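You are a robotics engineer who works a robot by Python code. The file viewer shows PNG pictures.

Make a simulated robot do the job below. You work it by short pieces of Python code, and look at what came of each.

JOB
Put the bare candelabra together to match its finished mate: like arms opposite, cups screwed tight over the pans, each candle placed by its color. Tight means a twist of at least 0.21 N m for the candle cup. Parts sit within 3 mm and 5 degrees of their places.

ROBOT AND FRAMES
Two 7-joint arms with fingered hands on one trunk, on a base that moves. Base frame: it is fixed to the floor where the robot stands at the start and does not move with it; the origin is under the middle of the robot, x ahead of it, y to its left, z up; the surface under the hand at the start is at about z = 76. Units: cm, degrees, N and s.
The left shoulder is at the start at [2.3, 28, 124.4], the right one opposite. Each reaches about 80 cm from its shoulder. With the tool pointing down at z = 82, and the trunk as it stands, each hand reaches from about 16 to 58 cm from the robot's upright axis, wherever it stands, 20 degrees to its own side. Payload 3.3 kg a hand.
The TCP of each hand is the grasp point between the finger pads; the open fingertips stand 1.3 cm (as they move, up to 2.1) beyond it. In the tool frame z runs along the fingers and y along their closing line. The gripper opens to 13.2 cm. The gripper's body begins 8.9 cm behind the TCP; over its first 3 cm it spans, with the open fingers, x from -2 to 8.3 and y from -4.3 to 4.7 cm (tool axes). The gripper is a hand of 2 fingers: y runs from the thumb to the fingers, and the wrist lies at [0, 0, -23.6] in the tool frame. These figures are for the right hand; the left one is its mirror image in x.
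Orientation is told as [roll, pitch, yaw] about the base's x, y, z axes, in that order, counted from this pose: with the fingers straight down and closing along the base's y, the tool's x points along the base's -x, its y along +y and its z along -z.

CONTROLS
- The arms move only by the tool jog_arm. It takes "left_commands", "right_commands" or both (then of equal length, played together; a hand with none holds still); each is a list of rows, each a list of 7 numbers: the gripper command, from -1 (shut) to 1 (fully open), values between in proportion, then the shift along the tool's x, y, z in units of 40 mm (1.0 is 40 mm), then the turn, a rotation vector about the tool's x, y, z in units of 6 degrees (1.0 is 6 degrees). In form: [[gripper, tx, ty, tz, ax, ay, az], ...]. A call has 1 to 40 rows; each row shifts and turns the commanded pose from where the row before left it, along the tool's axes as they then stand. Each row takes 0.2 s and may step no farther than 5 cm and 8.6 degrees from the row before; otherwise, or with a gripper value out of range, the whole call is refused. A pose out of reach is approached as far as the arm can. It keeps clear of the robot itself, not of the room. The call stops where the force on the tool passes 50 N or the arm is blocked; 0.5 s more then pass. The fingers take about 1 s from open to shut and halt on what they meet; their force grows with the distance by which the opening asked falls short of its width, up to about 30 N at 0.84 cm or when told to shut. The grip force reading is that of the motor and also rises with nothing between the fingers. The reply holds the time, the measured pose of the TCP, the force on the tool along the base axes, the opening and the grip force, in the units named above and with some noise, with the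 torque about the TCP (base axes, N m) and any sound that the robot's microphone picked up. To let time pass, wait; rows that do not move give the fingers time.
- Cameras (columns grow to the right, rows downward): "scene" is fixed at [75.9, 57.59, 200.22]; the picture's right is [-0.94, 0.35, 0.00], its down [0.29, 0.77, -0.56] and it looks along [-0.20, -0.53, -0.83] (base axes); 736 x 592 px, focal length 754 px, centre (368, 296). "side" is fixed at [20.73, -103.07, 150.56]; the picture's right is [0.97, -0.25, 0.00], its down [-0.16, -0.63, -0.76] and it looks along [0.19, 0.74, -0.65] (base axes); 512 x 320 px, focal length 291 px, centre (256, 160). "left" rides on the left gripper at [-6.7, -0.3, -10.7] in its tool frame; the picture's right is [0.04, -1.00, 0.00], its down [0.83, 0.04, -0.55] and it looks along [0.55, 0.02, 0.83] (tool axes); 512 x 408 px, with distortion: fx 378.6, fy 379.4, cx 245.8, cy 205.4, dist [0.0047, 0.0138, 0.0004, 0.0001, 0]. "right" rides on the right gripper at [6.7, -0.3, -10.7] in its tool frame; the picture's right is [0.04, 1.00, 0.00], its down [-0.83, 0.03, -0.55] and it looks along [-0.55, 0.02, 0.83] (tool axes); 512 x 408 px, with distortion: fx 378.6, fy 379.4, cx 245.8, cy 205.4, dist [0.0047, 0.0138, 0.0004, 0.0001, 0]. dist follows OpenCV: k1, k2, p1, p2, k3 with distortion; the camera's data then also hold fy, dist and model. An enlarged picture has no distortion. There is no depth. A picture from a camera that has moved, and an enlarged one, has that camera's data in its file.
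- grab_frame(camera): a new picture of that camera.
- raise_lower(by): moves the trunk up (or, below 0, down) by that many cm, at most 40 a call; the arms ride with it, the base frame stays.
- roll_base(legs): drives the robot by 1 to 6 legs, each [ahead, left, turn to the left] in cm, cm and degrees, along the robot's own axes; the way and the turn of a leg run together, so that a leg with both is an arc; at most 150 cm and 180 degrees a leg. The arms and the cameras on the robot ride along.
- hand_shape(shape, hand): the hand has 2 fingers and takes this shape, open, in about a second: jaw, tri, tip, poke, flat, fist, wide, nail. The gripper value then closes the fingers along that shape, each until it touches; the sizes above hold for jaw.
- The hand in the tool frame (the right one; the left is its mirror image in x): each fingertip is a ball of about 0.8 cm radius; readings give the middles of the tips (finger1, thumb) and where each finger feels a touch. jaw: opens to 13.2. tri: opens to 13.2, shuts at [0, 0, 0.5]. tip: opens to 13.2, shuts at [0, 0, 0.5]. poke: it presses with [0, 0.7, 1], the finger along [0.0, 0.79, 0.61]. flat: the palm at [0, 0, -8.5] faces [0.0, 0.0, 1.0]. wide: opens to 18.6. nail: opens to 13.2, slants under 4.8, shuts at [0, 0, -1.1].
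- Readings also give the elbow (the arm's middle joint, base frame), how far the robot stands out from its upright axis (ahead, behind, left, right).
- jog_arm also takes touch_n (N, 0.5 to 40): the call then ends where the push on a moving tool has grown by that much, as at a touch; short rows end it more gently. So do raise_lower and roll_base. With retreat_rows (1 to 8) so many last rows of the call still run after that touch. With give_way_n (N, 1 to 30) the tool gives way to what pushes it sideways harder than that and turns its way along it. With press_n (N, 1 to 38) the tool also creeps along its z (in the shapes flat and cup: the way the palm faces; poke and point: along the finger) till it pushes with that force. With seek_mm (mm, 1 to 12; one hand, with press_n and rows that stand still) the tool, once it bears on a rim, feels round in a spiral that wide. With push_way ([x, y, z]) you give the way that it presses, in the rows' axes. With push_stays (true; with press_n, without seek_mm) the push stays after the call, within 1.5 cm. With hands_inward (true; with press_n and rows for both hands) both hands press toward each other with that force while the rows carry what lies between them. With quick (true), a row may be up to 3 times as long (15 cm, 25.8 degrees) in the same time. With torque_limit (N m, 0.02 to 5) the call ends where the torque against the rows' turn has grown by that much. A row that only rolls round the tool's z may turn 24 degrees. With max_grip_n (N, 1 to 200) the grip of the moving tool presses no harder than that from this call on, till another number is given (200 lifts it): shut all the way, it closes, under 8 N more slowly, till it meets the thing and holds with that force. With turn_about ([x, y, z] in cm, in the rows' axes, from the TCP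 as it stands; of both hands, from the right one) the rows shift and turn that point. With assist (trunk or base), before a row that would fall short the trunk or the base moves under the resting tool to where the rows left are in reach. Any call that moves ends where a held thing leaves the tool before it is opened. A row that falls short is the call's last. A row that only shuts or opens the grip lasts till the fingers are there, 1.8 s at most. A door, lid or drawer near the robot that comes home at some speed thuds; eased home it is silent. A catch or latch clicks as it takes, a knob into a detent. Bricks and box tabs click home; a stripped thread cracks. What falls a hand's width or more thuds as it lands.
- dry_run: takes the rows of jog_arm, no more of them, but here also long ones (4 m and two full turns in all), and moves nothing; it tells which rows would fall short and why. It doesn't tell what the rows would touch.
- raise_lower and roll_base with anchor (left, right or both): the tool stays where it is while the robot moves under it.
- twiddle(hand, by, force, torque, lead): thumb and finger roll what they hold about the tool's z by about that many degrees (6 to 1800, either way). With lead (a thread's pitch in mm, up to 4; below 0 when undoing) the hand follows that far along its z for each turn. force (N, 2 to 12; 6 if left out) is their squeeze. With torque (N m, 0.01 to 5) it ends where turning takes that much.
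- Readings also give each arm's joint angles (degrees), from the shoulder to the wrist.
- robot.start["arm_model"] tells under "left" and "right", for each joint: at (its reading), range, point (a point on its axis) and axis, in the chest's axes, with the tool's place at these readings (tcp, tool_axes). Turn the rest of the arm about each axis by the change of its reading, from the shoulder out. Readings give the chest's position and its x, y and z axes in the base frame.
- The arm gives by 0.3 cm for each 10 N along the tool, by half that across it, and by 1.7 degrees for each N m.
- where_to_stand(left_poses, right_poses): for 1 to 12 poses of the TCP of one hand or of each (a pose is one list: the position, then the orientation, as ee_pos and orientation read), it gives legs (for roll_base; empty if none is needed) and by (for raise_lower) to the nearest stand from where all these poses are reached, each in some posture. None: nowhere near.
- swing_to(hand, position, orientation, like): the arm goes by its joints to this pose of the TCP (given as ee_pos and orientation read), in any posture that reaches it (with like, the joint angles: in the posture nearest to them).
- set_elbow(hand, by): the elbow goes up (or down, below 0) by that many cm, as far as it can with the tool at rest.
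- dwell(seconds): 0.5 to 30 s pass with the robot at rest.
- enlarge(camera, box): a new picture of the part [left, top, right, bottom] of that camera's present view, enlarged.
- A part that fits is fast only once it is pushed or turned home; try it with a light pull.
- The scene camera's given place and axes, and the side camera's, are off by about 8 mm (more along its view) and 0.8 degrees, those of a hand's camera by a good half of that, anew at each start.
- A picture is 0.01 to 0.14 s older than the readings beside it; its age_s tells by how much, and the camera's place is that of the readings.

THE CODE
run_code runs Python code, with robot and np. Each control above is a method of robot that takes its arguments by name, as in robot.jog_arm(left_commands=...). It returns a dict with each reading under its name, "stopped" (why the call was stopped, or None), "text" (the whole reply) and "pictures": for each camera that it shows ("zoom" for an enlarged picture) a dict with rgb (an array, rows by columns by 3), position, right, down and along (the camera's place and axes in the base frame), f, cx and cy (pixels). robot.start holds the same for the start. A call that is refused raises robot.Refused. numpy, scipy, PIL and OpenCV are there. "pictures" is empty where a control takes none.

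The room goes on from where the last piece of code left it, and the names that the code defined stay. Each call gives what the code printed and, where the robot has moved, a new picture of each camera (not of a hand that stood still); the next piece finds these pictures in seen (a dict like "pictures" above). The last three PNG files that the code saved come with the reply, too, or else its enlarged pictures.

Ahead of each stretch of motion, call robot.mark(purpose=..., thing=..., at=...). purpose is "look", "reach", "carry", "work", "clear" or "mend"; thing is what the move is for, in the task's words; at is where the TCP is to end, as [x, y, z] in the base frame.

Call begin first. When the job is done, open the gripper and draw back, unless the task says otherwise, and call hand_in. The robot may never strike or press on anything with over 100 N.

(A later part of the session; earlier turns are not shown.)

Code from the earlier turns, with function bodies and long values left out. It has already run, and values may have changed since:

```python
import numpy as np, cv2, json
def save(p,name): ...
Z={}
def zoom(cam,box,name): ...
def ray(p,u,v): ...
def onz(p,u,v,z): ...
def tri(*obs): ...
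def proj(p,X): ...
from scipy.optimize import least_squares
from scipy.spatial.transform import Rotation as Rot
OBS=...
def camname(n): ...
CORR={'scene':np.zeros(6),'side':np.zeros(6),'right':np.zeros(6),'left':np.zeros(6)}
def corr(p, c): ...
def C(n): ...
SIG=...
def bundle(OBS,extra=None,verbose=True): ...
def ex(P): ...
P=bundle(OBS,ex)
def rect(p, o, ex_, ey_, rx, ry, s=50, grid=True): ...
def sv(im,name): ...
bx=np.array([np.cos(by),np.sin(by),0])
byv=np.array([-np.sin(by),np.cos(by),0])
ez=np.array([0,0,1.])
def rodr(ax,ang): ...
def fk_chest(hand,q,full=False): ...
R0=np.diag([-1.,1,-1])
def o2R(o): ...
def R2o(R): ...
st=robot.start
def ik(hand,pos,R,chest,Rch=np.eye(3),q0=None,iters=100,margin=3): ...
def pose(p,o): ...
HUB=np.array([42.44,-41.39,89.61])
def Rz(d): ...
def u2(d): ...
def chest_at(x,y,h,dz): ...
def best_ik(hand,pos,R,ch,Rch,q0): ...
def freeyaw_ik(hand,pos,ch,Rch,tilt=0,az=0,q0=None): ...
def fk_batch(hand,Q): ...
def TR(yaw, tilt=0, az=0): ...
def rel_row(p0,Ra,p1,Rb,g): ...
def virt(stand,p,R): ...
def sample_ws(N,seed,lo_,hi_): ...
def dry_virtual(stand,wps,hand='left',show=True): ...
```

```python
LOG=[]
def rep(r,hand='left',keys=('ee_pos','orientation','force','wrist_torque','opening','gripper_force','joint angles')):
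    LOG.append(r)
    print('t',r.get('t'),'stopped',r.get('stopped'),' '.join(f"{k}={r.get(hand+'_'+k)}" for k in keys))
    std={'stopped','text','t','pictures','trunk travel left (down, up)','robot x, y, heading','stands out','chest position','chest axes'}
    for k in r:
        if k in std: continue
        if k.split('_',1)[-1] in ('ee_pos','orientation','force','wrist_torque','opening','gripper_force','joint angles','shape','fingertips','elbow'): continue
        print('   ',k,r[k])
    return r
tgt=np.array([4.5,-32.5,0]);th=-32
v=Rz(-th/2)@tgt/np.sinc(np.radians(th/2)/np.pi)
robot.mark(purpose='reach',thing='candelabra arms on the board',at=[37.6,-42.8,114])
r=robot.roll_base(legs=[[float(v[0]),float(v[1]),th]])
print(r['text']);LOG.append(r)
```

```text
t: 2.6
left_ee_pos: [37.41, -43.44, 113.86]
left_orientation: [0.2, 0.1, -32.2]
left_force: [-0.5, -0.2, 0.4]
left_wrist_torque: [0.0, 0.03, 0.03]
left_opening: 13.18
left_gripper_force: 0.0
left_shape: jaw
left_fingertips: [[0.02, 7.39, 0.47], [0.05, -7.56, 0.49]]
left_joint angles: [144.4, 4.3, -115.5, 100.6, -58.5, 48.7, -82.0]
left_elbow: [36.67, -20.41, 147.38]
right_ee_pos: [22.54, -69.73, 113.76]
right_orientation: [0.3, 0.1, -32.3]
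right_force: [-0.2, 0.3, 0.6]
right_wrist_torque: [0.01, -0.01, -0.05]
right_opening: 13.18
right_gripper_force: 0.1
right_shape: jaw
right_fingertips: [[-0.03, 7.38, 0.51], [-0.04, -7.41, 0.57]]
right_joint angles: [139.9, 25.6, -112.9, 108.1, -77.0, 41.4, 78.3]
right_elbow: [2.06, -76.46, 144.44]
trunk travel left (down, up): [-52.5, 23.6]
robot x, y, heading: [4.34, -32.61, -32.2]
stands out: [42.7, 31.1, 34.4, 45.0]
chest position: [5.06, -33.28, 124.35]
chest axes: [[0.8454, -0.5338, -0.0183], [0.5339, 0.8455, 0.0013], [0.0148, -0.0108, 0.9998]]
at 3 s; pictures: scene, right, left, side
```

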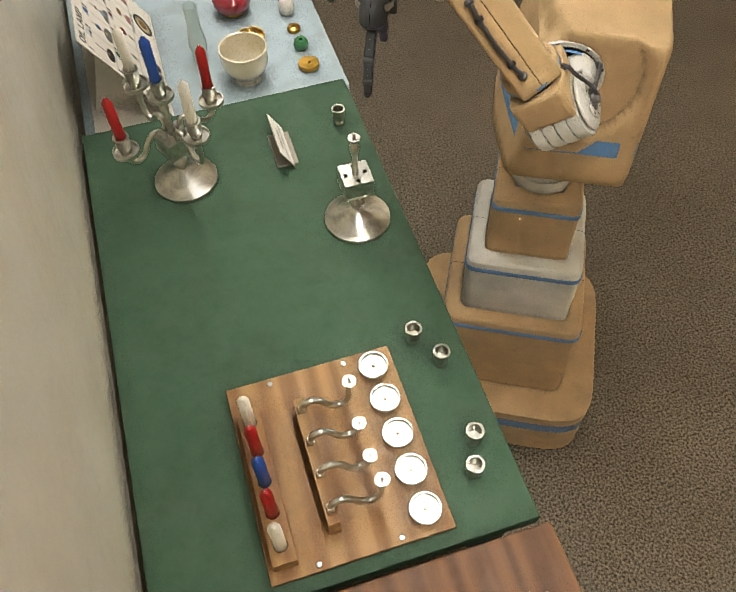

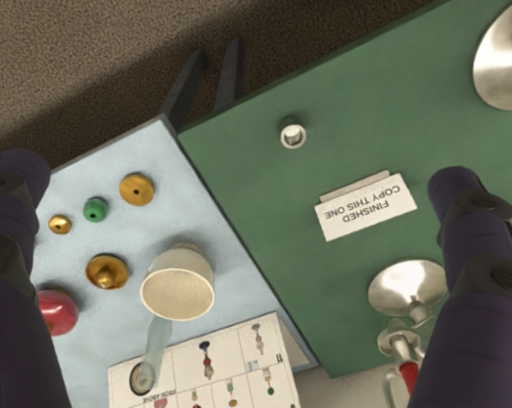

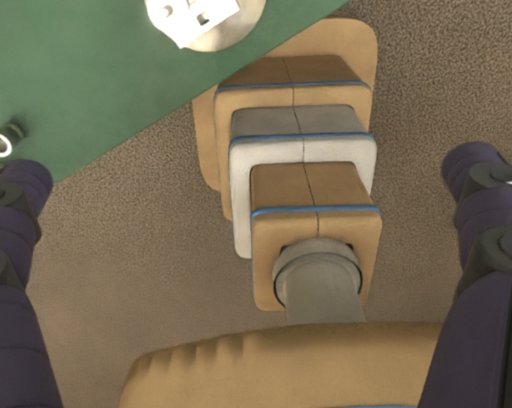

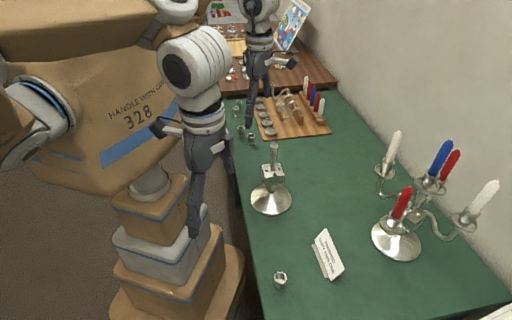

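```python
def zoom(cam,box,name):
    r=robot.enlarge(camera=cam,box=[int(round(b)) for b in box])
    p=r['pictures']['zoom']; Z[name]=p
    save(p,name+'.png')
    return p
SIZE={'scene':(736,592),'side':(512,320),'left':(512,408),'right':(512,408)}
CUR={}
def cur(cam):
    p=robot.grab_frame(camera=cam)['pictures'][cam];CUR[cam]=p;return p
def zoomat(cam,X,name,k=6):
    p=corr(cur(cam),CORR[cam]);u,v=proj(p,X);w,h=SIZE[cam];w2,h2=w/k/2,h/k/2
    u=np.clip(u,w2,w-w2);v=np.clip(v,h2,h-h2)
    return zoom(cam,[u-w2,v-h2,u+w2,v+h2],name)
def marks(name,pts,out=None,r=4):
    p=C(name);im=np.asarray(p['rgb']).astype(np.uint8).copy()
    for X in pts:
        u,v=proj(p,X)
        if -50<u<800 and -50<v<700: cv2.drawMarker(im,(int(round(u)),int(round(v))),(255,0,255),cv2.MARKER_CROSS,2*r+1,1)
    sv(im,out or name)
zoomat('left',P['hub--'],'l1_hub',4);marks('l1_hub',list(P.values()))
zoomat('right',P['cup5'],'r1_cup5',6);marks('r1_cup5',list(P.values()))
zoomat('left',P['cup1'],'l1_cup1',6);marks('l1_cup1',list(P.values()))
```

```text
at 3 s; pictures: l1_hub.png, r1_cup5.png, l1_cup1.png
```

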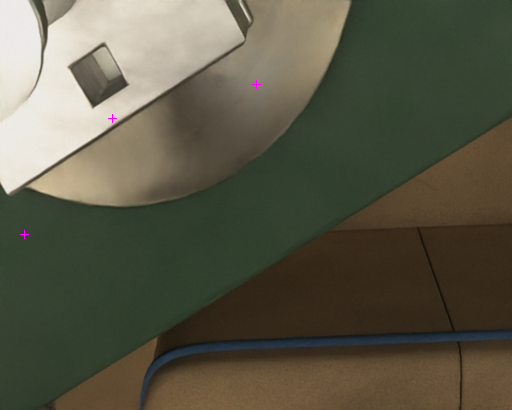

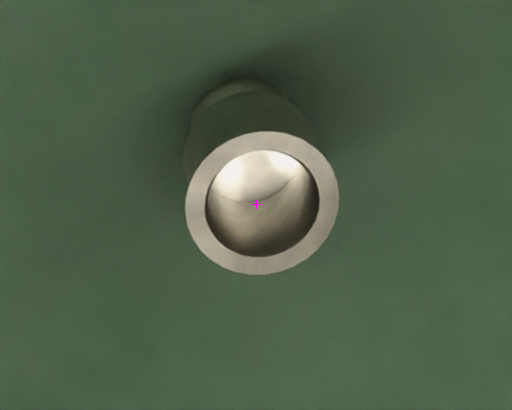

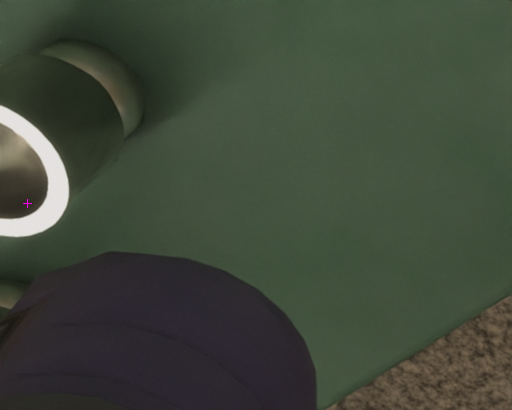

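```python
from scipy.interpolate import CubicSpline,PchipInterpolator
def camR(p):
    R=np.stack([p['right'],p['down'],p['along']],1).astype(float);U,_,Vt=np.linalg.svd(R);return U@Vt
for h in ['left','right']:
    for rr,pp in [(st,st['pictures'][h]),(LOG[0],LOG[0]['pictures'].get(h)),(LOG[0],cur(h))]:
        if pp is None: continue
        R=o2R(rr[h+'_orientation']);print(h,R.T@(pp['position']-rr[h+'_ee_pos']),Rot.from_matrix(R.T@camR(pp)).as_euler('xyz',degrees=True),pp['position'].tolist())
def params(R,yaw_ref):
    z=R[:,2];ax=np.cross([0,0,-1.],z);s=np.linalg.norm(ax);ang=np.arctan2(s,-z[2])
    tv=ax/s*ang if s>1e-9 else np.zeros(3)
    Ry=Rot.from_rotvec(-tv).as_matrix()@R@R0.T
    yaw=np.degrees(np.arctan2(Ry[1,0],Ry[0,0]));yaw+=360*np.round((yaw_ref-yaw)/360)
    return np.r_[yaw,np.degrees(tv[:2])]
def parR(a): return Rot.from_rotvec(np.radians([a[1],a[2],0])).as_matrix()@Rz(a[0])@R0
def ori(yaw,tilt=0,az=0): return np.r_[yaw,(tilt*np.cross([0,0,-1.],u2(az)))[:2]]
def gcmd(w): return float(np.clip(2*w/13.2-1,-1,1))
def plan(p0,a0,g0,wps,vmax=4.2,wmax=8.2,acc=0.34,end=0.12):
    # wps: (pos, ori params or None, grip or None); a smooth path through them, eased at both ends
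    X=[np.r_[p0,a0,g0]]
    for w in wps:
        X.append(np.r_[w[0],X[-1][3:6] if len(w)<2 or w[1] is None else w[1],X[-1][6] if len(w)<3 or w[2] is None else w[2]])
    X=np.array(X)
    d=np.maximum(np.maximum(np.linalg.norm(np.diff(X[:,:3],axis=0),axis=1)/vmax,np.linalg.norm(np.diff(X[:,3:6],axis=0),axis=1)/wmax),1e-3)
    s=np.r_[0,np.cumsum(d)]
    f=PchipInterpolator(s,X)
    ss=np.linspace(0,s[-1],800);Y=f(ss)
    Rs=Rot.from_rotvec(np.radians(np.c_[Y[:,4:6],np.zeros(len(Y))]))*Rot.from_euler('z',Y[:,3:4],degrees=True)
    dl=np.maximum(np.linalg.norm(np.diff(Y[:,:3],axis=0),axis=1)/vmax,np.degrees((Rs[:-1].inv()*Rs[1:]).magnitude())/wmax)+1e-9
    L=np.r_[0,np.cumsum(dl)];Lm=(L[1:]+L[:-1])/2
    v=np.minimum(1,np.minimum(np.sqrt(end**2+2*acc*Lm),np.sqrt(end**2+2*acc*0.6*(L[-1]-Lm))))
    T=np.r_[0,np.cumsum(dl/v)];n=max(1,int(np.ceil(T[-1])))
    Yk=f(np.interp(np.linspace(0,T[-1],n+1),T,ss));Yk[-1]=X[-1]
    rows=[rel_row(Yk[i,:3],parR(Yk[i,3:6]),Yk[i+1,:3],parR(Yk[i+1,3:6]),np.clip(Yk[i+1,6],-1,1)) for i in range(n)]
    return [[float(x) for x in r] for r in rows],Yk
print(LOG[0]['pictures'].keys())
```

```text
left [ -6.65  -0.19 -10.64] [-33.59  -0.11 -87.52] [40.19, 8.65, 124.62]
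left [ -6.71  -0.13 -10.75] [-33.64   0.1  -87.59] [43.01, -47.17, 124.6]
right [  6.66  -0.18 -10.68] [-33.59  -0.    87.62] [28.26, -21.66, 124.48]
right [  6.74  -0.2  -10.69] [-33.63  -0.11  87.64] [16.72, -66.35, 124.46]
dict_keys([])
at 3 s; pictures: none, as the robot has not moved
```

```python
TC={'left':(np.array([-6.68,-0.18,-10.69]),Rot.from_euler('xyz',[-33.6,0,-87.57],degrees=True).as_matrix()),
    'right':(np.array([6.68,-0.18,-10.69]),Rot.from_euler('xyz',[-33.6,0,87.6],degrees=True).as_matrix())}
YAW={'left':-32.2,'right':-32.3};G={'left':1.0,'right':1.0}
def tool_from(p,hand='left'):
    R=camR(p)@TC[hand][1].T;return np.asarray(p['position'])-R@TC[hand][0],R
def tool(hand='left'):
    p,R=tool_from(cur(hand),hand);a=params(R,YAW[hand]);YAW[hand]=a[0];return p,a
PAIR=[]
def run(rows,hand='left',**kw):
    out=None
    for i in range(0,len(rows),40):
        out=robot.jog_arm(**{hand+'_commands':rows[i:i+40]},**kw);G[hand]=rows[i:i+40][-1][0]
        if out['stopped']: break
    rep(out,hand);PAIR.append((hand,out[hand+'_ee_pos'],out[hand+'_orientation'],{k:v for k,v in cur(hand).items() if k!='rgb'}))
    return out
def dry(rows,hand='left'):
    return robot.dry_run(**{hand+'_commands':rows[:40]})['text'].split('\n')[0]
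def go(wps,hand='left',check=True,pk={},**kw):
    p0,a0=tool(hand);rows,Y=plan(p0,a0,G[hand],wps,**pk)
    if check:
        t=dry(rows,hand)
        if 'every row' not in t: print(len(rows),'rows NOT RUN:',t);return None
    r=run(rows,hand,**kw)
    if not r['stopped']: YAW[hand]=Y[-1,3]
    else: YAW[hand]=(Y[-1,3]+a0[0])/2
    p,a=tool(hand);print('   rows',len(rows),'tool',p,a,'miss',p-Y[-1,:3],a-Y[-1,3:6])
    return r
g1=P['a1disc']+6.7*bx;g1[2]=90.6
robot.mark(purpose='reach',thing='first tall arm',at=[float(g1[0]),float(g1[1]),84.5])
r=go([((55,-17,103),ori(-14),0.2),(g1,ori(-3.55),gcmd(3.6))])
```

```text
t 7.1 stopped None ee_pos=[65.9, 0.12, 90.67] orientation=[0.0, 0.0, -3.8] force=[0.2, 0.5, -0.2] wrist_torque=[0.0, -0.02, -0.02] opening=3.65 gripper_force=0.1 joint angles=[112.1, 67.0, -134.8, 67.9, -69.2, 16.9, -150.7]
    left joints allow a turn about the tool's z of [20.0, -330.0]
   rows 17 tool [65.72  0.13 90.75] [-3.73 -0.12 -0.02] miss [-0.24  0.29  0.15] [-0.18 -0.12 -0.02]
at 7 s; pictures: scene, left, side
```

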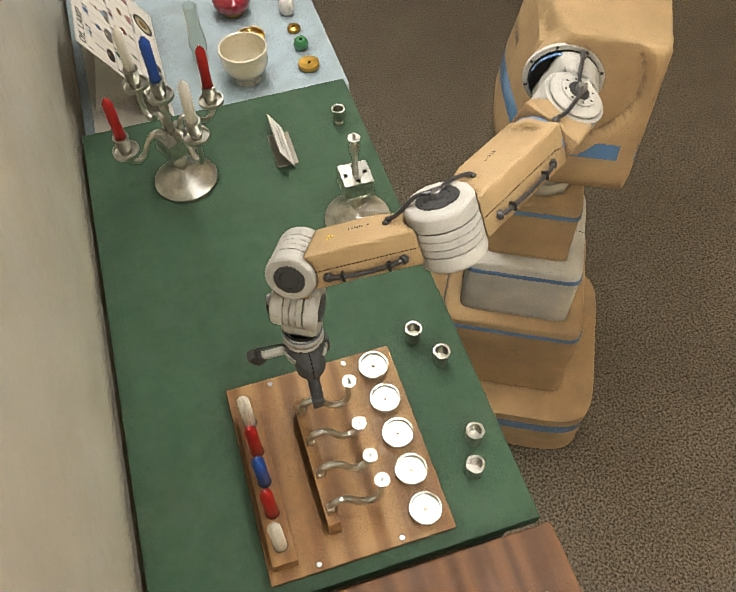

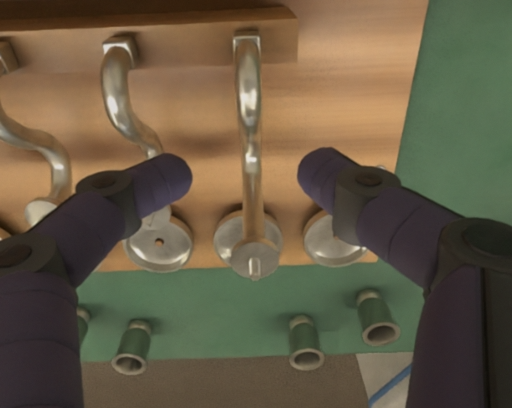

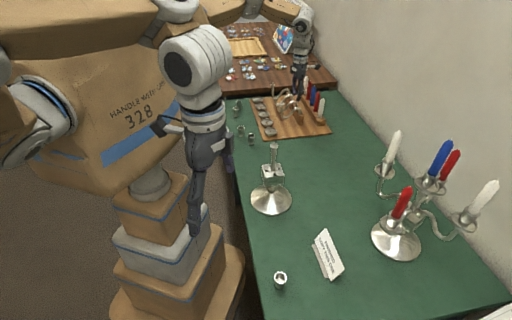

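```python
T2=tool();print(PAIR[-1][1:3],LOG[-1]['left_fingertips'])
zoomat('side',[66,0,95],'d2_hand',6)
zoomat('scene',[66,0,92],'s2_hand',6)
Z['l2']=cur('left')
zoom('left',[90,20,290,180],'l2_a')
```

```text
([65.9, 0.12, 90.67], [0.0, 0.0, -3.8]) [[-0.03, 2.54, 0.47], [-0.03, -2.62, 0.38]]
at 7 s; pictures: d2_hand.png, s2_hand.png, l2_a.png
```

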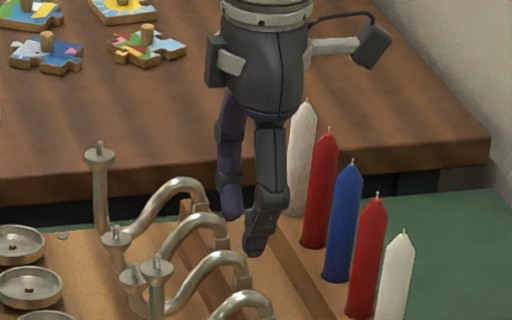

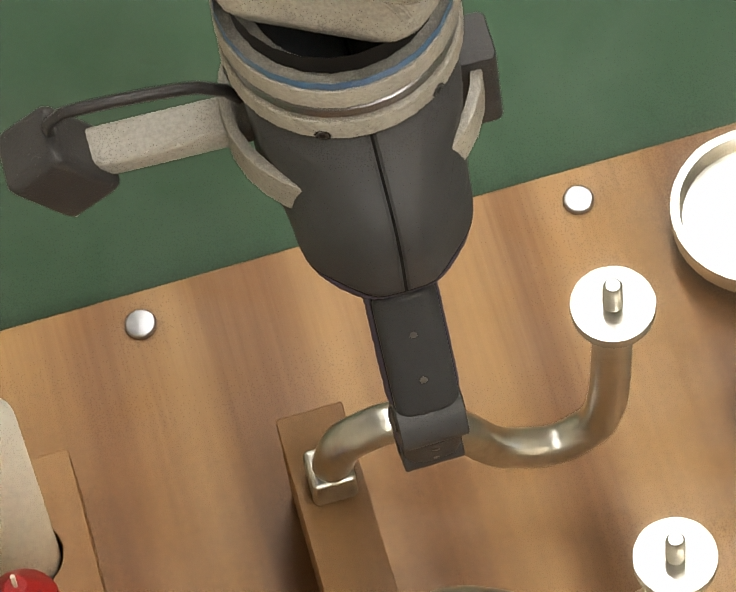

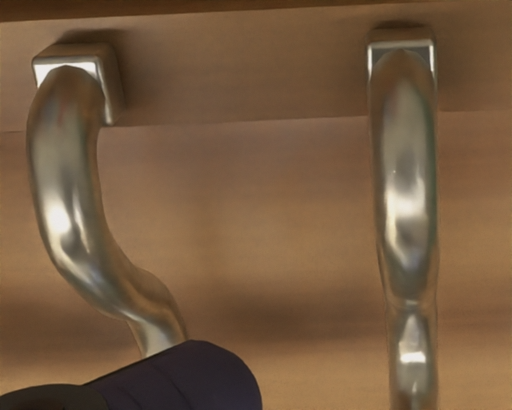

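```python
zoom('left',[110,170,300,310],'l2_b')
zoom('left',[270,270,420,390],'l2_c')
zoom('left',[70,290,200,390],'l2_d')
```

```text
at 7 s; pictures: l2_b.png, l2_c.png, l2_d.png
```

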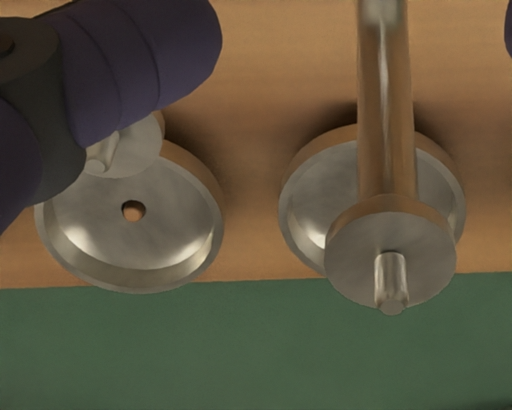

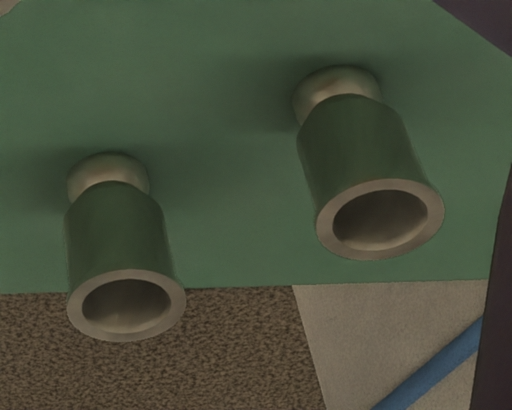

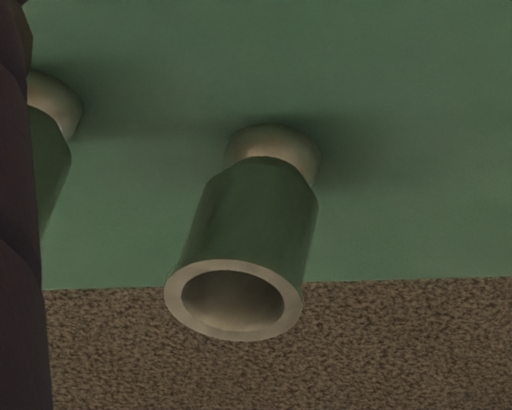

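```python
zoom('left',[125,140,211,208],'l2_t1')
zoom('left',[280,135,366,203],'l2_t2')
im=np.asarray(Z['l0']['rgb']).astype(np.uint8)
sv(np.hstack([cv2.resize(im[130:230,0:80],None,fx=5,fy=5,interpolation=cv2.INTER_CUBIC),cv2.resize(im[130:230,432:512],None,fx=5,fy=5,interpolation=cv2.INTER_CUBIC)]),'tips0')
```

```text
at 7 s; pictures: l2_t1.png, l2_t2.png, tips0.png
```

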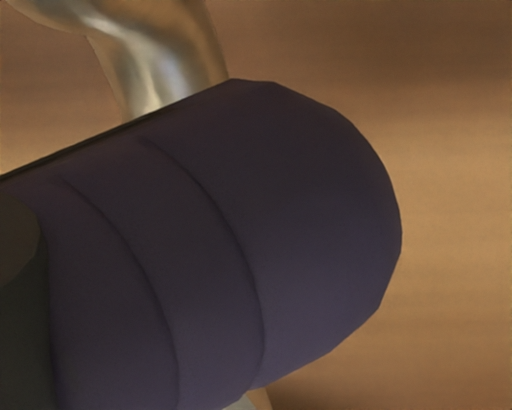

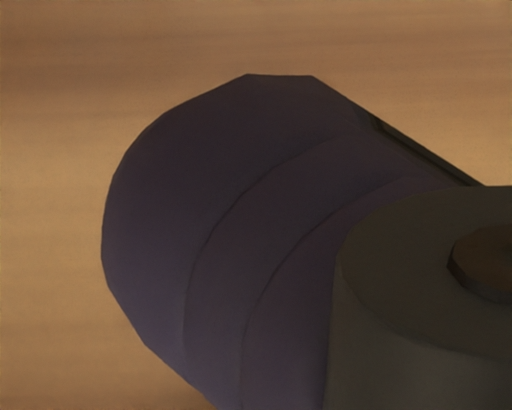

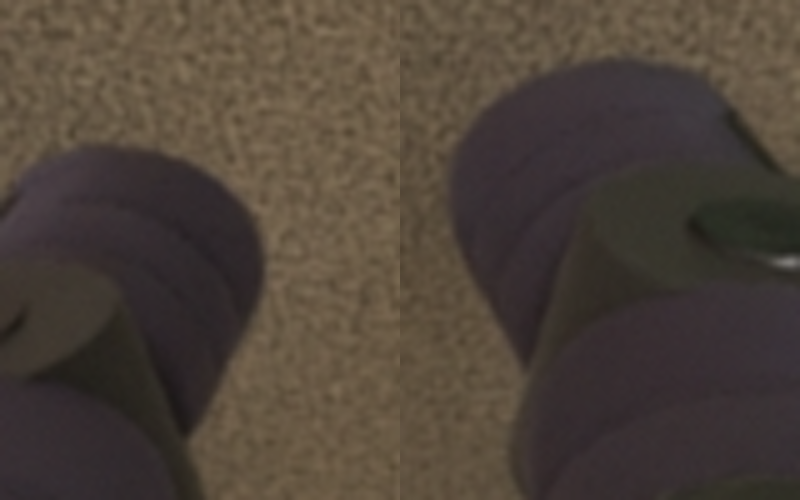

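```python
import re
def shot(n):
    m=re.match(r'([lr])(\d*)',n)
    if not m: return None
    return m.group(1)+(m.group(2) or '0')
SH={}
def corr2(p,c,s):
    q=corr(p,c)
    if s is None: return q
    # s: a shift and a turn of the whole hand about its TCP, base axes
    Rw=Rot.from_rotvec(np.radians(s[3:])).as_matrix();c0=np.asarray(p['position'])+12.6*np.asarray(p['along'])
    q['position']=c0+Rw@(q['position']-c0)+s[:3]
    for k in ('right','down','along'): q[k]=Rw@q[k]
    return q
def C(n): return corr2(Z[n],CORR[camname(n)],SH.get(shot(n)))
TOOLOBS=[('l2_t1',257,225,[-0.03,2.54,0.47],10),('l2_t2',246,225,[-0.03,-2.62,0.38],10),('l0',28,184,[0.02,7.39,0.47],3),('l0',468,167,[0.05,-7.56,0.49],3)]
def bundle(OBS,extra=None,P0={}):
    keys=[k for k in OBS if len(OBS[k])>=2]
    cams=['scene','side','right','left']
    shots=sorted({shot(n) for k in keys for n,*_ in OBS[k]}-{None});ns=len(shots)
    x0=np.concatenate([CORR[c] for c in cams]+[SH.get(s,np.zeros(6)) for s in shots]+[tri(*[(C(n),u,v) for n,u,v,*_ in OBS[k]])[0] for k in keys])
    byimg={}
    for i,k in enumerate(keys):
        for n,u,v,*s in OBS[k]: byimg.setdefault(n,[]).append((i,u,v,s[0] if s else (1.0 if n[0] in 'sd' else 1.5)))
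    byimg={n:np.array(v) for n,v in byimg.items()}
    def f(x,rep=False):
        cc={c:x[6*i:6*i+6] for i,c in enumerate(cams)}
        sh={s:x[24+6*i:30+6*i] for i,s in enumerate(shots)}
        X=x[24+6*ns:].reshape(-1,3);P=dict(zip(keys,X))
        r=[cc[c]/SIG[c] for c in cams]+[sh[s]/([.3,.3,.1,.15,.15,.3] if s[1:]=='0' else [.07,.07,.07,.1,.1,.1]) for s in shots]
        for n,a in byimg.items():
            e=proj(corr2(Z[n],cc[camname(n)],sh.get(shot(n))),X[a[:,0].astype(int)])-a[:,1:3]
            if rep:
                for j in range(len(a)):
                    if np.abs(e[j]).max()>2*a[j,3]: print('  res',keys[int(a[j,0])],n,e[j])
            r.append((e/a[:,3:4]).ravel())
        for n,u,v,pt,s in TOOLOBS:
            h=camname(n);p,R=tool_from(Z[n],h);e=proj(corr(Z[n],cc[h]),p+R@pt)-[u,v]
            if rep: print('  tool',n,e)
            r.append(e/s)
        if extra: r.append(np.array(extra(P),float))
        if rep: return cc,sh,P
        return np.concatenate(r)
    s=least_squares(f,x0,loss='soft_l1',f_scale=2)
    cc,sh,P=f(s.x,True);CORR.update(cc);SH.update(sh)
    for k,v in {**cc,**sh}.items(): print(k,v)
    return P
def add(k,*o): OBS.setdefault(k,[]).extend(o)
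add('h-x',('l1_hub',98.5,75));add('hub--',('l1_hub',245,41));add('hub-+',('l1_hub',8,194))
add('cup5',('r1_cup5',262,203))
add('a1tip',('l2_b',392,307,2),('s2_hand',612,286));add('a1disc',('l2_b',390,259,2),('s2_hand',613,304))
add('a2tip',('l2_b',95,167,2),('s2_hand',676,540));add('pan3',('l2_b',134,210,2))
add('cup1',('l2_c',379,218));add('cup2',('l2_c',126,304));add('cup3',('l2_d',233,299))
add('scr1',('s2_hand',578,199));add('scr2',('s2_hand',140,324))
add('a4tip',('d2_hand',99,144));add('a4disc',('d2_hand',99,155))
P_old=dict(P);P=bundle(OBS,ex)
for k in ['h+x','h-x','h+y','h-y','disc0','a1disc','a1tip','a2disc','a3disc','a4disc','pan1','pan5','cup1','cup4','cup5','scr1']: print(k,P[k],P[k]-P_old[k])
```

```text
tool l2_t1 [-0.23 -2.64]
  tool l2_t2 [0.71 2.56]
  tool l0 [-1.24 -0.76]
  tool l0 [1.39 1.  ]
scene [-0.19 -0.25  0.18 -0.08 -0.65  0.82]
side [ 0.48  0.05 -1.3  -0.39 -0.01 -0.45]
right [-0.01  0.28 -0.28  0.08 -0.12 -0.04]
left [ 0.15  0.38  0.2  -0.16  0.19 -0.08]
l1 [-0.02  0.04  0.02  0.04  0.01  0.02]
l2 [ 0.01 -0.03 -0.03 -0.03 -0.02  0.  ]
r0 [-0.04  0.08  0.02 -0.01  0.06  0.01]
r1 [ 0.01 -0.01  0.   -0.01 -0.01 -0.  ]
h+x [ 44.66 -41.68  89.97] [ 0.25 -0.15  0.36]
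h-x [ 40.7  -41.39  89.97] [ 0.23 -0.15  0.35]
h+y [ 42.85 -39.56  89.97] [ 0.24 -0.15  0.36]
h-y [ 42.52 -43.54  89.97] [ 0.24 -0.15  0.35]
disc0 [ 42.68 -41.53  99.6 ] [ 0.24 -0.15  0.36]
a1disc [59.54  0.21 87.67] [ 0.27 -0.04  0.36]
a1tip [59.5   0.2  88.78] [ 0.28 -0.01  0.39]
a2disc [60.05  6.24 83.59] [ 0.27 -0.03  0.39]
a3disc [60.43 12.23 83.6 ] [ 0.27 -0.02  0.39]
a4disc [60.64 18.18 87.68] [ 0.27 -0.02  0.37]
pan1 [52.92 -5.89 78.17] [ 0.27 -0.06  0.38]
pan5 [54.66 22.06 78.17] [ 0.27 -0.02  0.38]
cup1 [43.43 -9.44 80.38] [ 0.27 -0.08  0.37]
cup4 [44.24 18.63 80.4 ] [ 0.26 -0.02  0.38]
cup5 [ 36.33 -70.7   80.4 ] [ 0.24 -0.22  0.37]
scr1 [57.71 -9.01 77.08] [ 0.3  -0.05  0.36]
at 7 s; pictures: none, as the robot has not moved
```

```python
print('c1 +x+y',tri((C('l2_a'),371,43),(C('s_c123'),501,154)))
print('c1 +x-y',tri((C('l2_a'),433,41),(C('s_c123'),494,123),(C('d_arms'),280,203)))
print('c1 bottom -x-y',onz(C('d_arms'),266,218,81.75),'+x-y',onz(C('d_arms'),282,216,81.75))
print('c2 +x+y',tri((C('l2_a'),35,60),(C('s_c123'),554,340)),'c2 +x-y',tri((C('l2_a'),101,57),(C('s_c123'),547,308)))
for k in ['a1disc','a2disc']:
    o=P[k].copy();o[2]=0
    sv(rect(C('d_arms'),o,bx,ez,(-2,11),(78,90),s=55),'rect_'+k)
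sv(rect(C('l2_a'),[0,0,82.95],[1,0,0],[0,1,0],(62,70),(-3,8),s=60),'rect_top')
```

```text
c1 +x+y (array([68.8 ,  0.14, 83.03]), [0.03, 0.03])
c1 +x-y (array([68.67, -0.92, 82.93]), [0.07, 0.02, 0.05])
c1 bottom -x-y [67.67 -0.83 81.75] +x-y [68.93 -0.85 81.75]
c2 +x+y (array([69.17,  6.12, 83.01]), [0.01, 0.01]) c2 +x-y (array([69.04,  5.02, 82.75]), [0.02, 0.02])
at 7 s; pictures: rect_a1disc.png, rect_a2disc.png, rect_top.png
```

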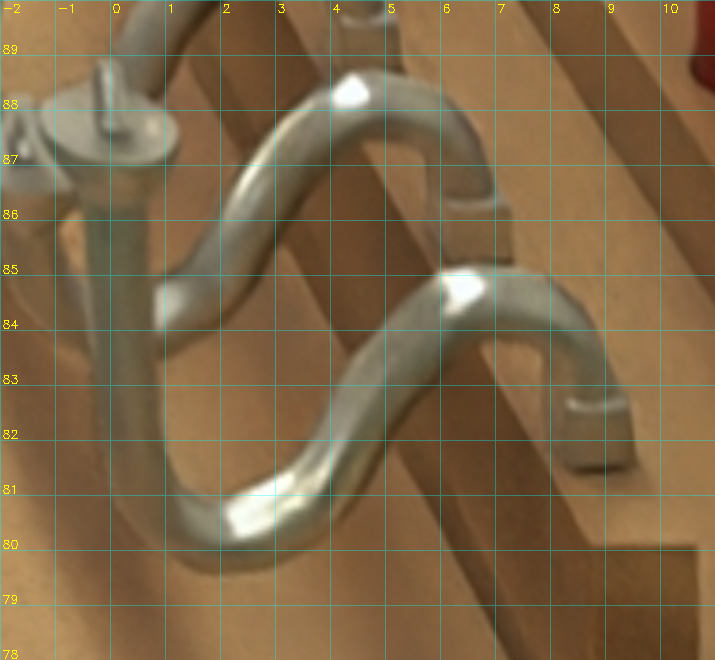

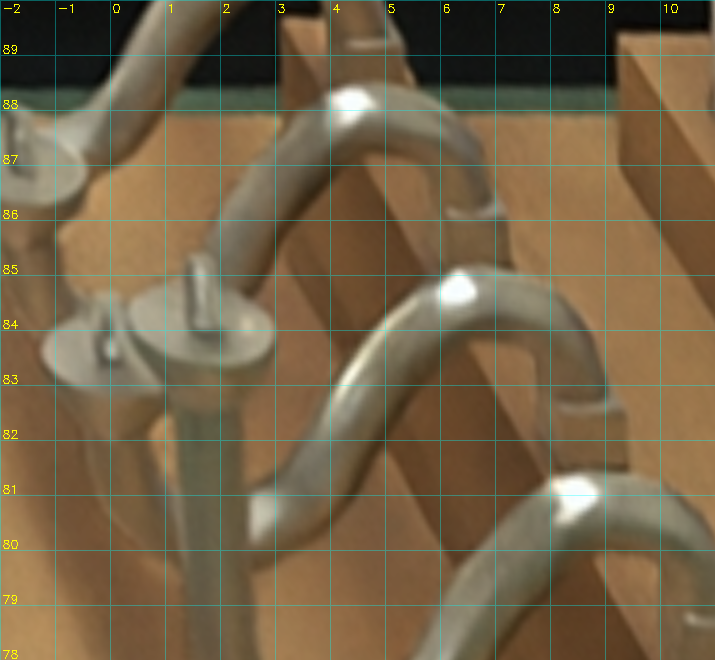

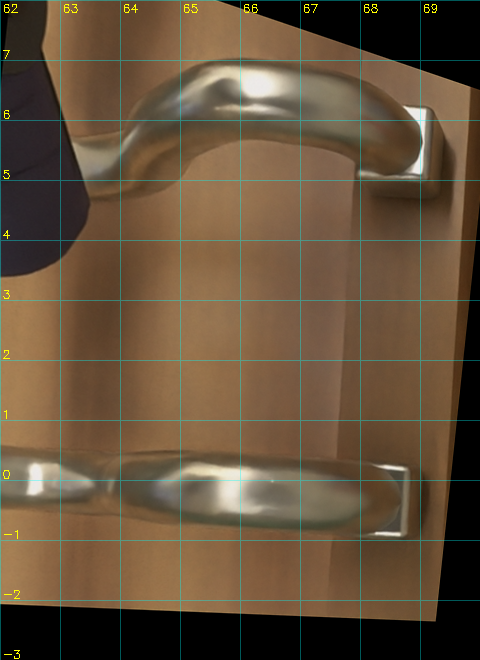

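```python
def grip(g,hand='left',n=1,**kw):
    return run([[g,0,0,0,0,0,0]]*n,hand,**kw)
g1=P['a1disc']+6.3*bx+0.04*byv;g1[2]=84.78
r=go([(g1+[0,0,2],ori(-3.57),gcmd(2.8)),(g1,None,gcmd(2.6))],touch_n=4)
zoom('left',[160,110,330,245],'l3_a')
```

```text
t 9.9 stopped None ee_pos=[66.04, -0.04, 84.68] orientation=[-0.1, 0.3, -3.2] force=[-0.7, -0.2, -0.3] wrist_torque=[0.02, 0.0, 0.01] opening=2.7 gripper_force=0.1 joint angles=[96.4, 64.4, -128.9, 62.7, -60.1, 17.2, -149.1]
    left joints allow a turn about the tool's z of [30.0, -340.0]
   rows 4 tool [65.99 -0.19 84.7 ] [-3.18 -0.08  0.25] miss [ 0.17 -0.06 -0.08] [ 0.39 -0.08  0.25]
at 10 s; pictures: scene, left, side, l3_a.png
```

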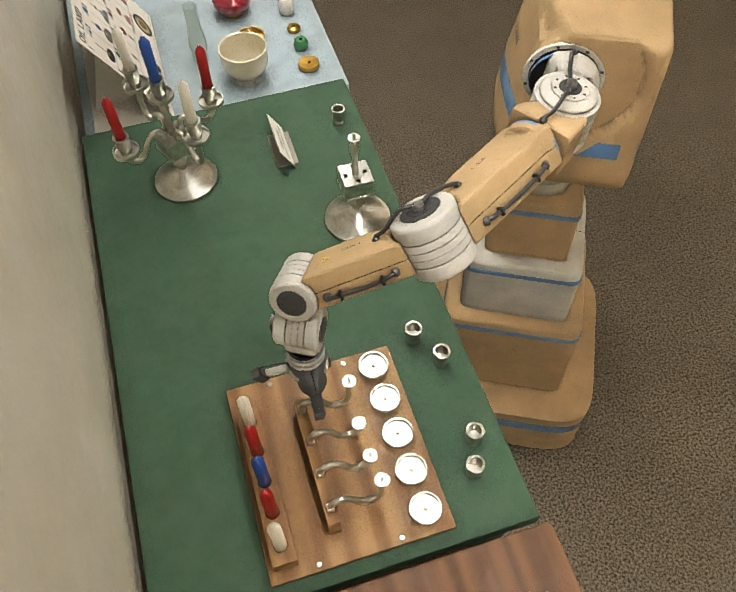

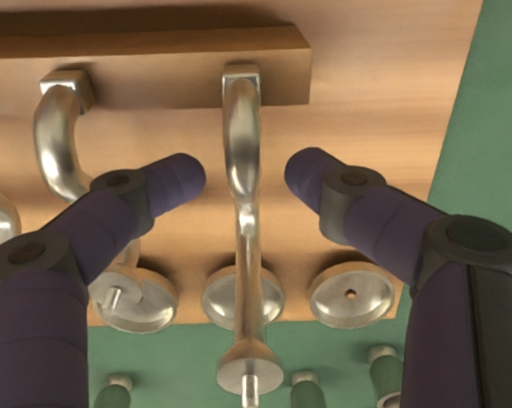

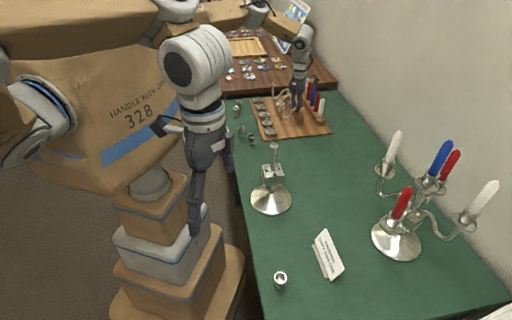

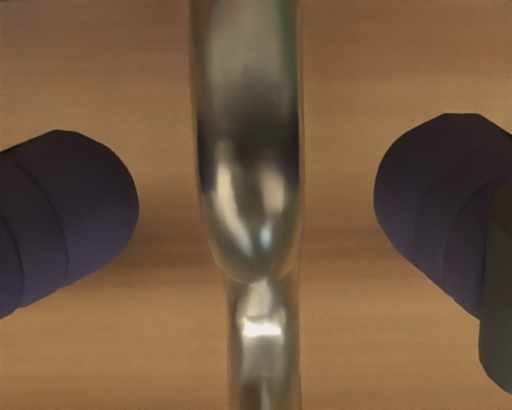

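```python
Z['l3']=cur('left')
zoom('left',[200,45,286,113],'l3_col');zoom('left',[205,335,291,403],'l3_stud')
r=grip(-1)
print(r['text'])
Z['l4']=cur('left')
zoom('left',[200,45,286,113],'l4_col');zoom('left',[205,335,291,403],'l4_stud')
sv(np.vstack([np.hstack([Z['l3_col']['rgb'],Z['l3_stud']['rgb']]),np.hstack([Z['l4_col']['rgb'],Z['l4_stud']['rgb']])]).astype(np.uint8),'cmp')
```

```text
t 11.2 stopped None ee_pos=[66.03, -0.01, 84.66] orientation=[-0.1, 0.2, -3.2] force=[-0.4, -1.0, -0.5] wrist_torque=[-0.01, 0.03, -0.03] opening=0.93 gripper_force=29.7 joint angles=[96.4, 64.5, -128.9, 62.7, -60.1, 17.1, -149.0]
    left_mean force [-0.06, -0.16, 0.11]
    left_touch [[0.06, 0.76, 0.46], [-0.02, -0.5, 0.45]]
    right_mean force [0.06, 0.02, 0.09]
    left joints allow a turn about the tool's z of [30.0, -340.0]
t: 11.2
left_ee_pos: [66.03, -0.01, 84.66]
left_orientation: [-0.1, 0.2, -3.2]
left_force: [-0.4, -1.0, -0.5]
left_mean force: [-0.06, -0.16, 0.11]
left_wrist_torque: [-0.01, 0.03, -0.03]
left_opening: 0.93
left_gripper_force: 29.7
left_shape: jaw
left_fingertips: [[0.01, 1.18, 0.31], [-0.03, -0.98, 0.44]]
left_touch: [[0.06, 0.76, 0.46], [-0.02, -0.5, 0.45]]
left_joint angles: [96.4, 64.5, -128.9, 62.7, -60.1, 17.1, -149.0]
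left_elbow: [47.19, 3.39, 123.87]
right_ee_pos: [22.67, -69.36, 113.98]
right_orientation: [0.0, 0.1, -32.3]
right_force: [-0.1, -0.3, 0.0]
right_mean force: [0.06, 0.02, 0.09]
right_wrist_torque: [0.02, 0.04, -0.02]
right_opening: 13.18
right_gripper_force: 0.0
right_shape: jaw
right_fingertips: [[-0.03, 7.38, 0.51], [-0.04, -7.41, 0.57]]
right_joint angles: [140.0, 25.8, -112.9, 108.2, -77.0, 41.4, 78.3]
right_elbow: [2.03, -76.5, 144.37]
left joints allow a turn about the tool's z of: [30.0, -340.0]
trunk travel left (down, up): [-52.5, 23.6]
robot x, y, heading: [4.35, -32.58, -32.2]
stands out: [43.3, 31.1, 65.7, 44.7]
chest position: [5.14, -33.05, 124.23]
chest axes: [[0.8456, -0.5336, -0.0181], [0.5336, 0.8457, -0.0017], [0.0162, -0.0082, 0.9998]]
at 11 s; pictures: scene, left, side, l4_col.png, l4_stud.png, cmp.png
```

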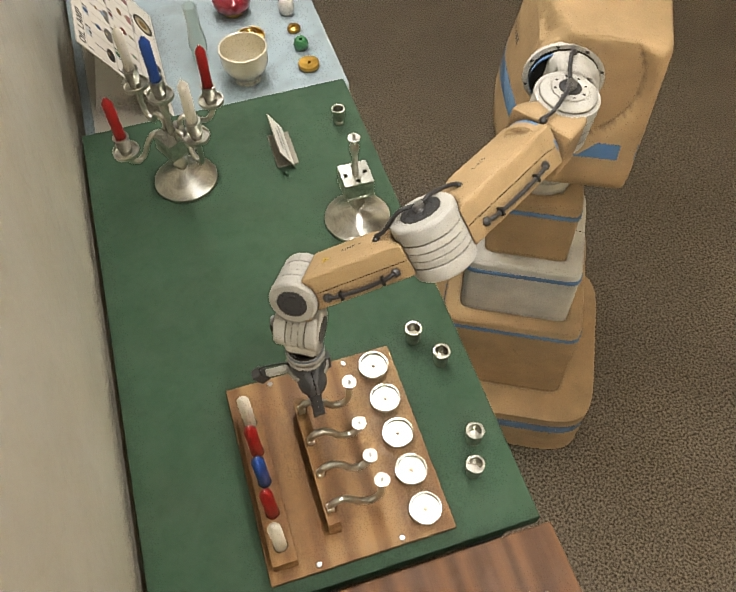

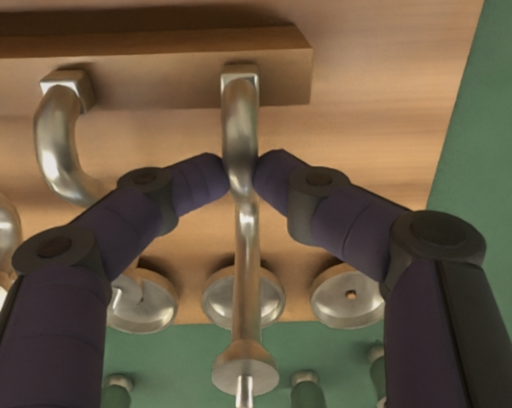

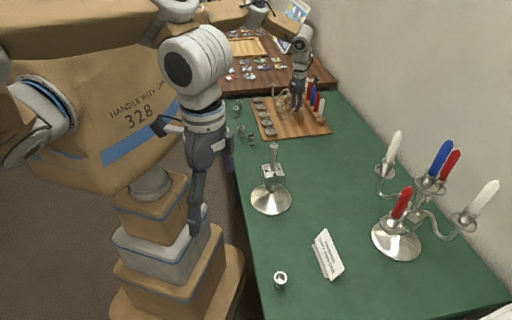

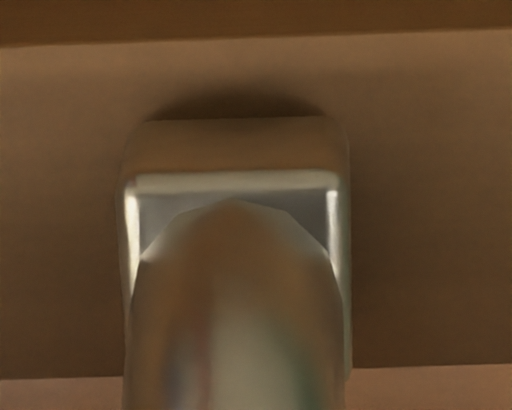

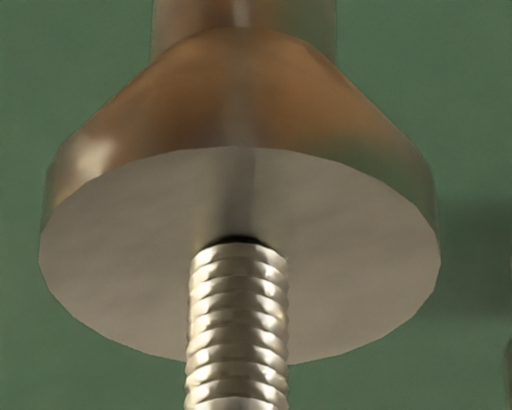

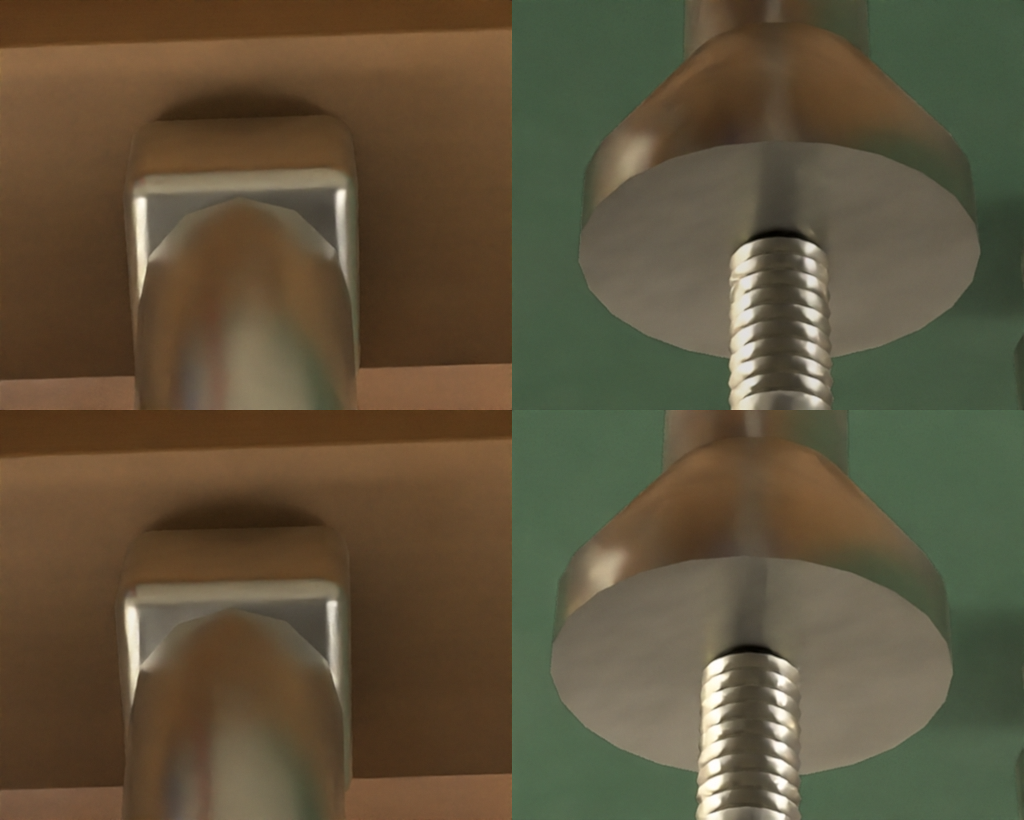

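```python
robot.mark(purpose='carry',thing='first tall arm',at=[42.3,-45.8,92.9])
p0,a0=tool();GRASP1=(p0.copy(),a0.copy())
r=go([(p0+[0,0,5.2],None,-1)],pk=dict(vmax=1.5))
Z['l5']=cur('left')
zoom('left',[200,35,286,103],'l5_col');zoom('left',[205,335,291,403],'l5_stud')
sv(np.hstack([Z['l5_col']['rgb'],Z['l5_stud']['rgb']]).astype(np.uint8),'cmp')
zoomat('side',[65,0,87],'d5',6);zoomat('scene',[65,0,87],'s5',6)
```

```text
t 13.0 stopped None ee_pos=[66.04, -0.06, 90.12] orientation=[0.0, 0.2, -3.5] force=[1.2, 0.5, -0.3] wrist_torque=[0.0, -0.03, -0.01] opening=0.93 gripper_force=29.7 joint angles=[106.9, 67.0, -128.4, 66.2, -70.5, 15.1, -151.4]
    left_touch [[-0.07, 0.74, 0.4], [0.02, -0.56, 0.38]]
    left joints allow a turn about the tool's z of [20.0, -330.0]
   rows 7 tool [65.95 -0.14 90.  ] [-3.22 -0.1   0.15] miss [-0.03  0.03  0.12] [-0.07 -0.01 -0.08]
at 13 s; pictures: scene, left, side, cmp.png, d5.png, s5.png
```

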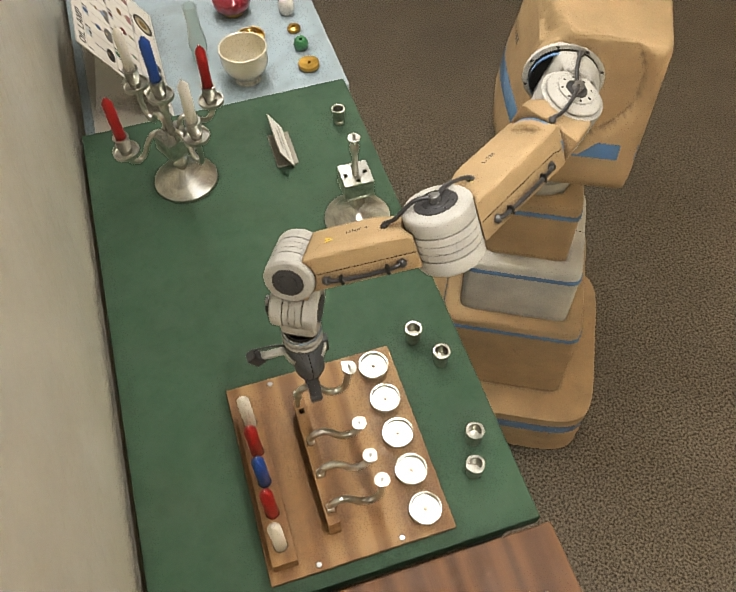

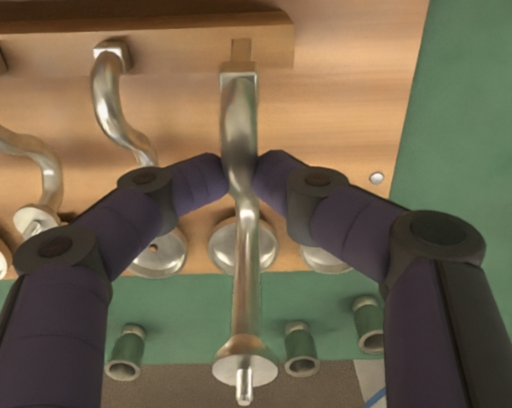

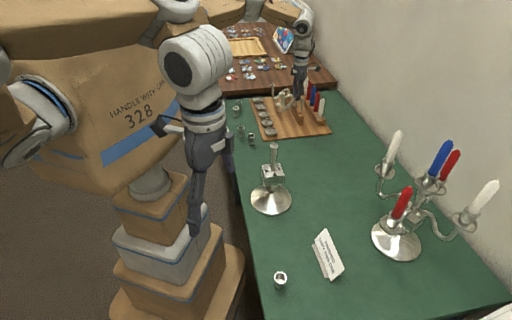

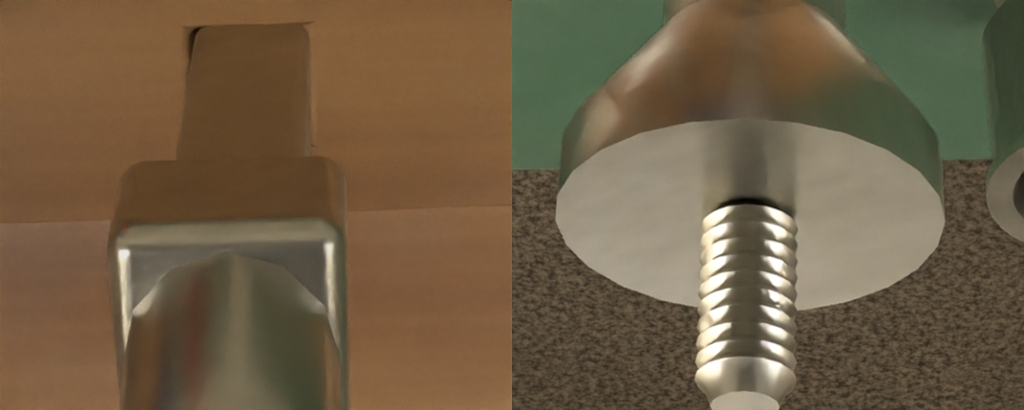

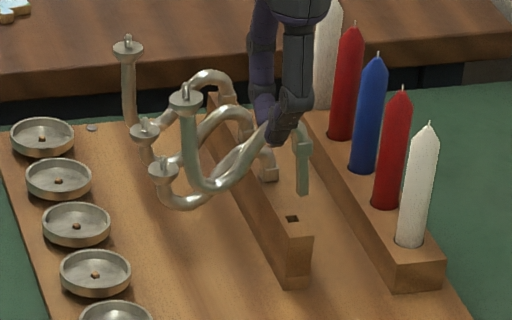

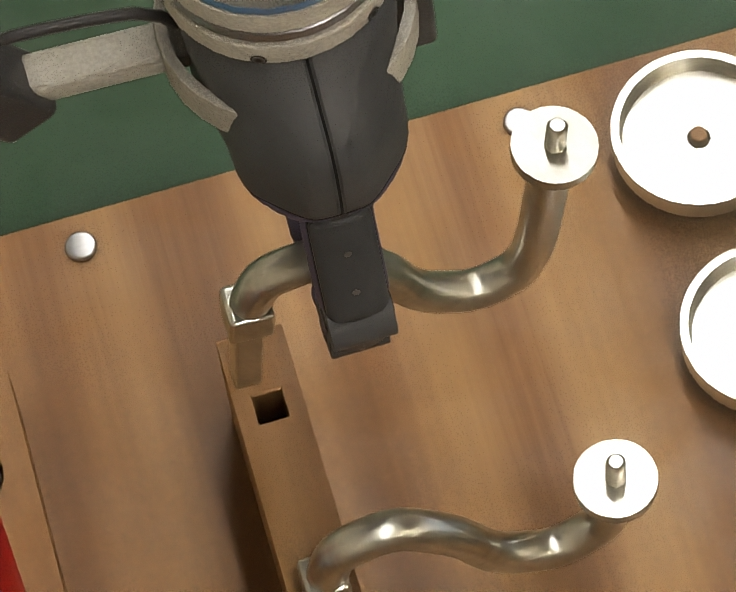

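```python
print('pegtip +x+y',tri((C('l5_col'),197,27),(C('s5'),238,387)))
print('pegtip +x-y',tri((C('l5_col'),309,25),(C('d5'),309,194)))
print('col +x+y',tri((C('l5_col'),118,232),(C('s5'),234,323)))
print('col +x-y',tri((C('l5_col'),340,229),(C('s5'),222,290)))
print('tip',tri((C('l5_stud'),233,406),(C('s5'),557,124),(C('d5'),185,86)),tri((C('s5'),557,124),(C('d5'),185,86)))
print('disc',tri((C('l5_stud'),238,212),(C('s5'),554,145),(C('d5'),186,97)),tri((C('s5'),554,145),(C('d5'),186,97)))
print('hole',tri((C('s5'),269.5,406),(C('d5'),292,218.5)))
for u,v in [(251,397),(281,389),(289,416),(258,424)]: print(onz(C('s5'),u,v,81.8))
for u,v in [(159,92),(207,97),(216,146),(166,141)]: print(onz(C('r_hub'),u,v,89.97))
for u,v in [(67,69),(105,42),(128,83),(94,108)]: print(onz(C('l1_hub'),u,v,89.97))
o=np.array([68.2,-0.33,0]);sv(rect(C('d5'),o,bx,ez,(-11,2),(82,95),s=55),'rect1')
sv(rect(C('s5'),o+0.4*byv,bx,ez,(-3,2),(82,90),s=80),'rect2')
```

```text
pegtip +x+y (array([69.17, -0.07, 84.09]), [0.09, 0.09])
pegtip +x-y (array([69.19, -0.82, 84.06]), [0.0, 0.0])
col +x+y (array([68.96,  0.25, 88.5 ]), [0.12, 0.12])
col +x-y (array([68.89, -0.91, 88.39]), [0.06, 0.06])
tip (array([59.22,  0.4 , 93.57]), [0.09, 0.06, 0.06]) (array([59.21,  0.32, 93.55]), [0.0, 0.0])
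disc (array([59.4 ,  0.42, 92.56]), [0.08, 0.06, 0.05]) (array([59.37,  0.41, 92.63]), [0.0, 0.0])
hole (array([68.28, -0.33, 81.78]), [0.0, 0.0])
[68.69 -0.79 81.8 ]
[67.8  -0.71 81.8 ]
[67.85  0.18 81.8 ]
[68.76  0.09 81.8 ]
[ 40.25 -41.74  89.97]
[ 40.31 -40.9   89.97]
[ 41.23 -40.98  89.97]
[ 41.17 -41.87  89.97]
[ 41.16 -40.93  89.97]
[ 41.11 -41.89  89.97]
[ 40.23 -41.81  89.97]
[ 40.26 -40.93  89.97]
at 13 s; pictures: rect1.png, rect2.png
```

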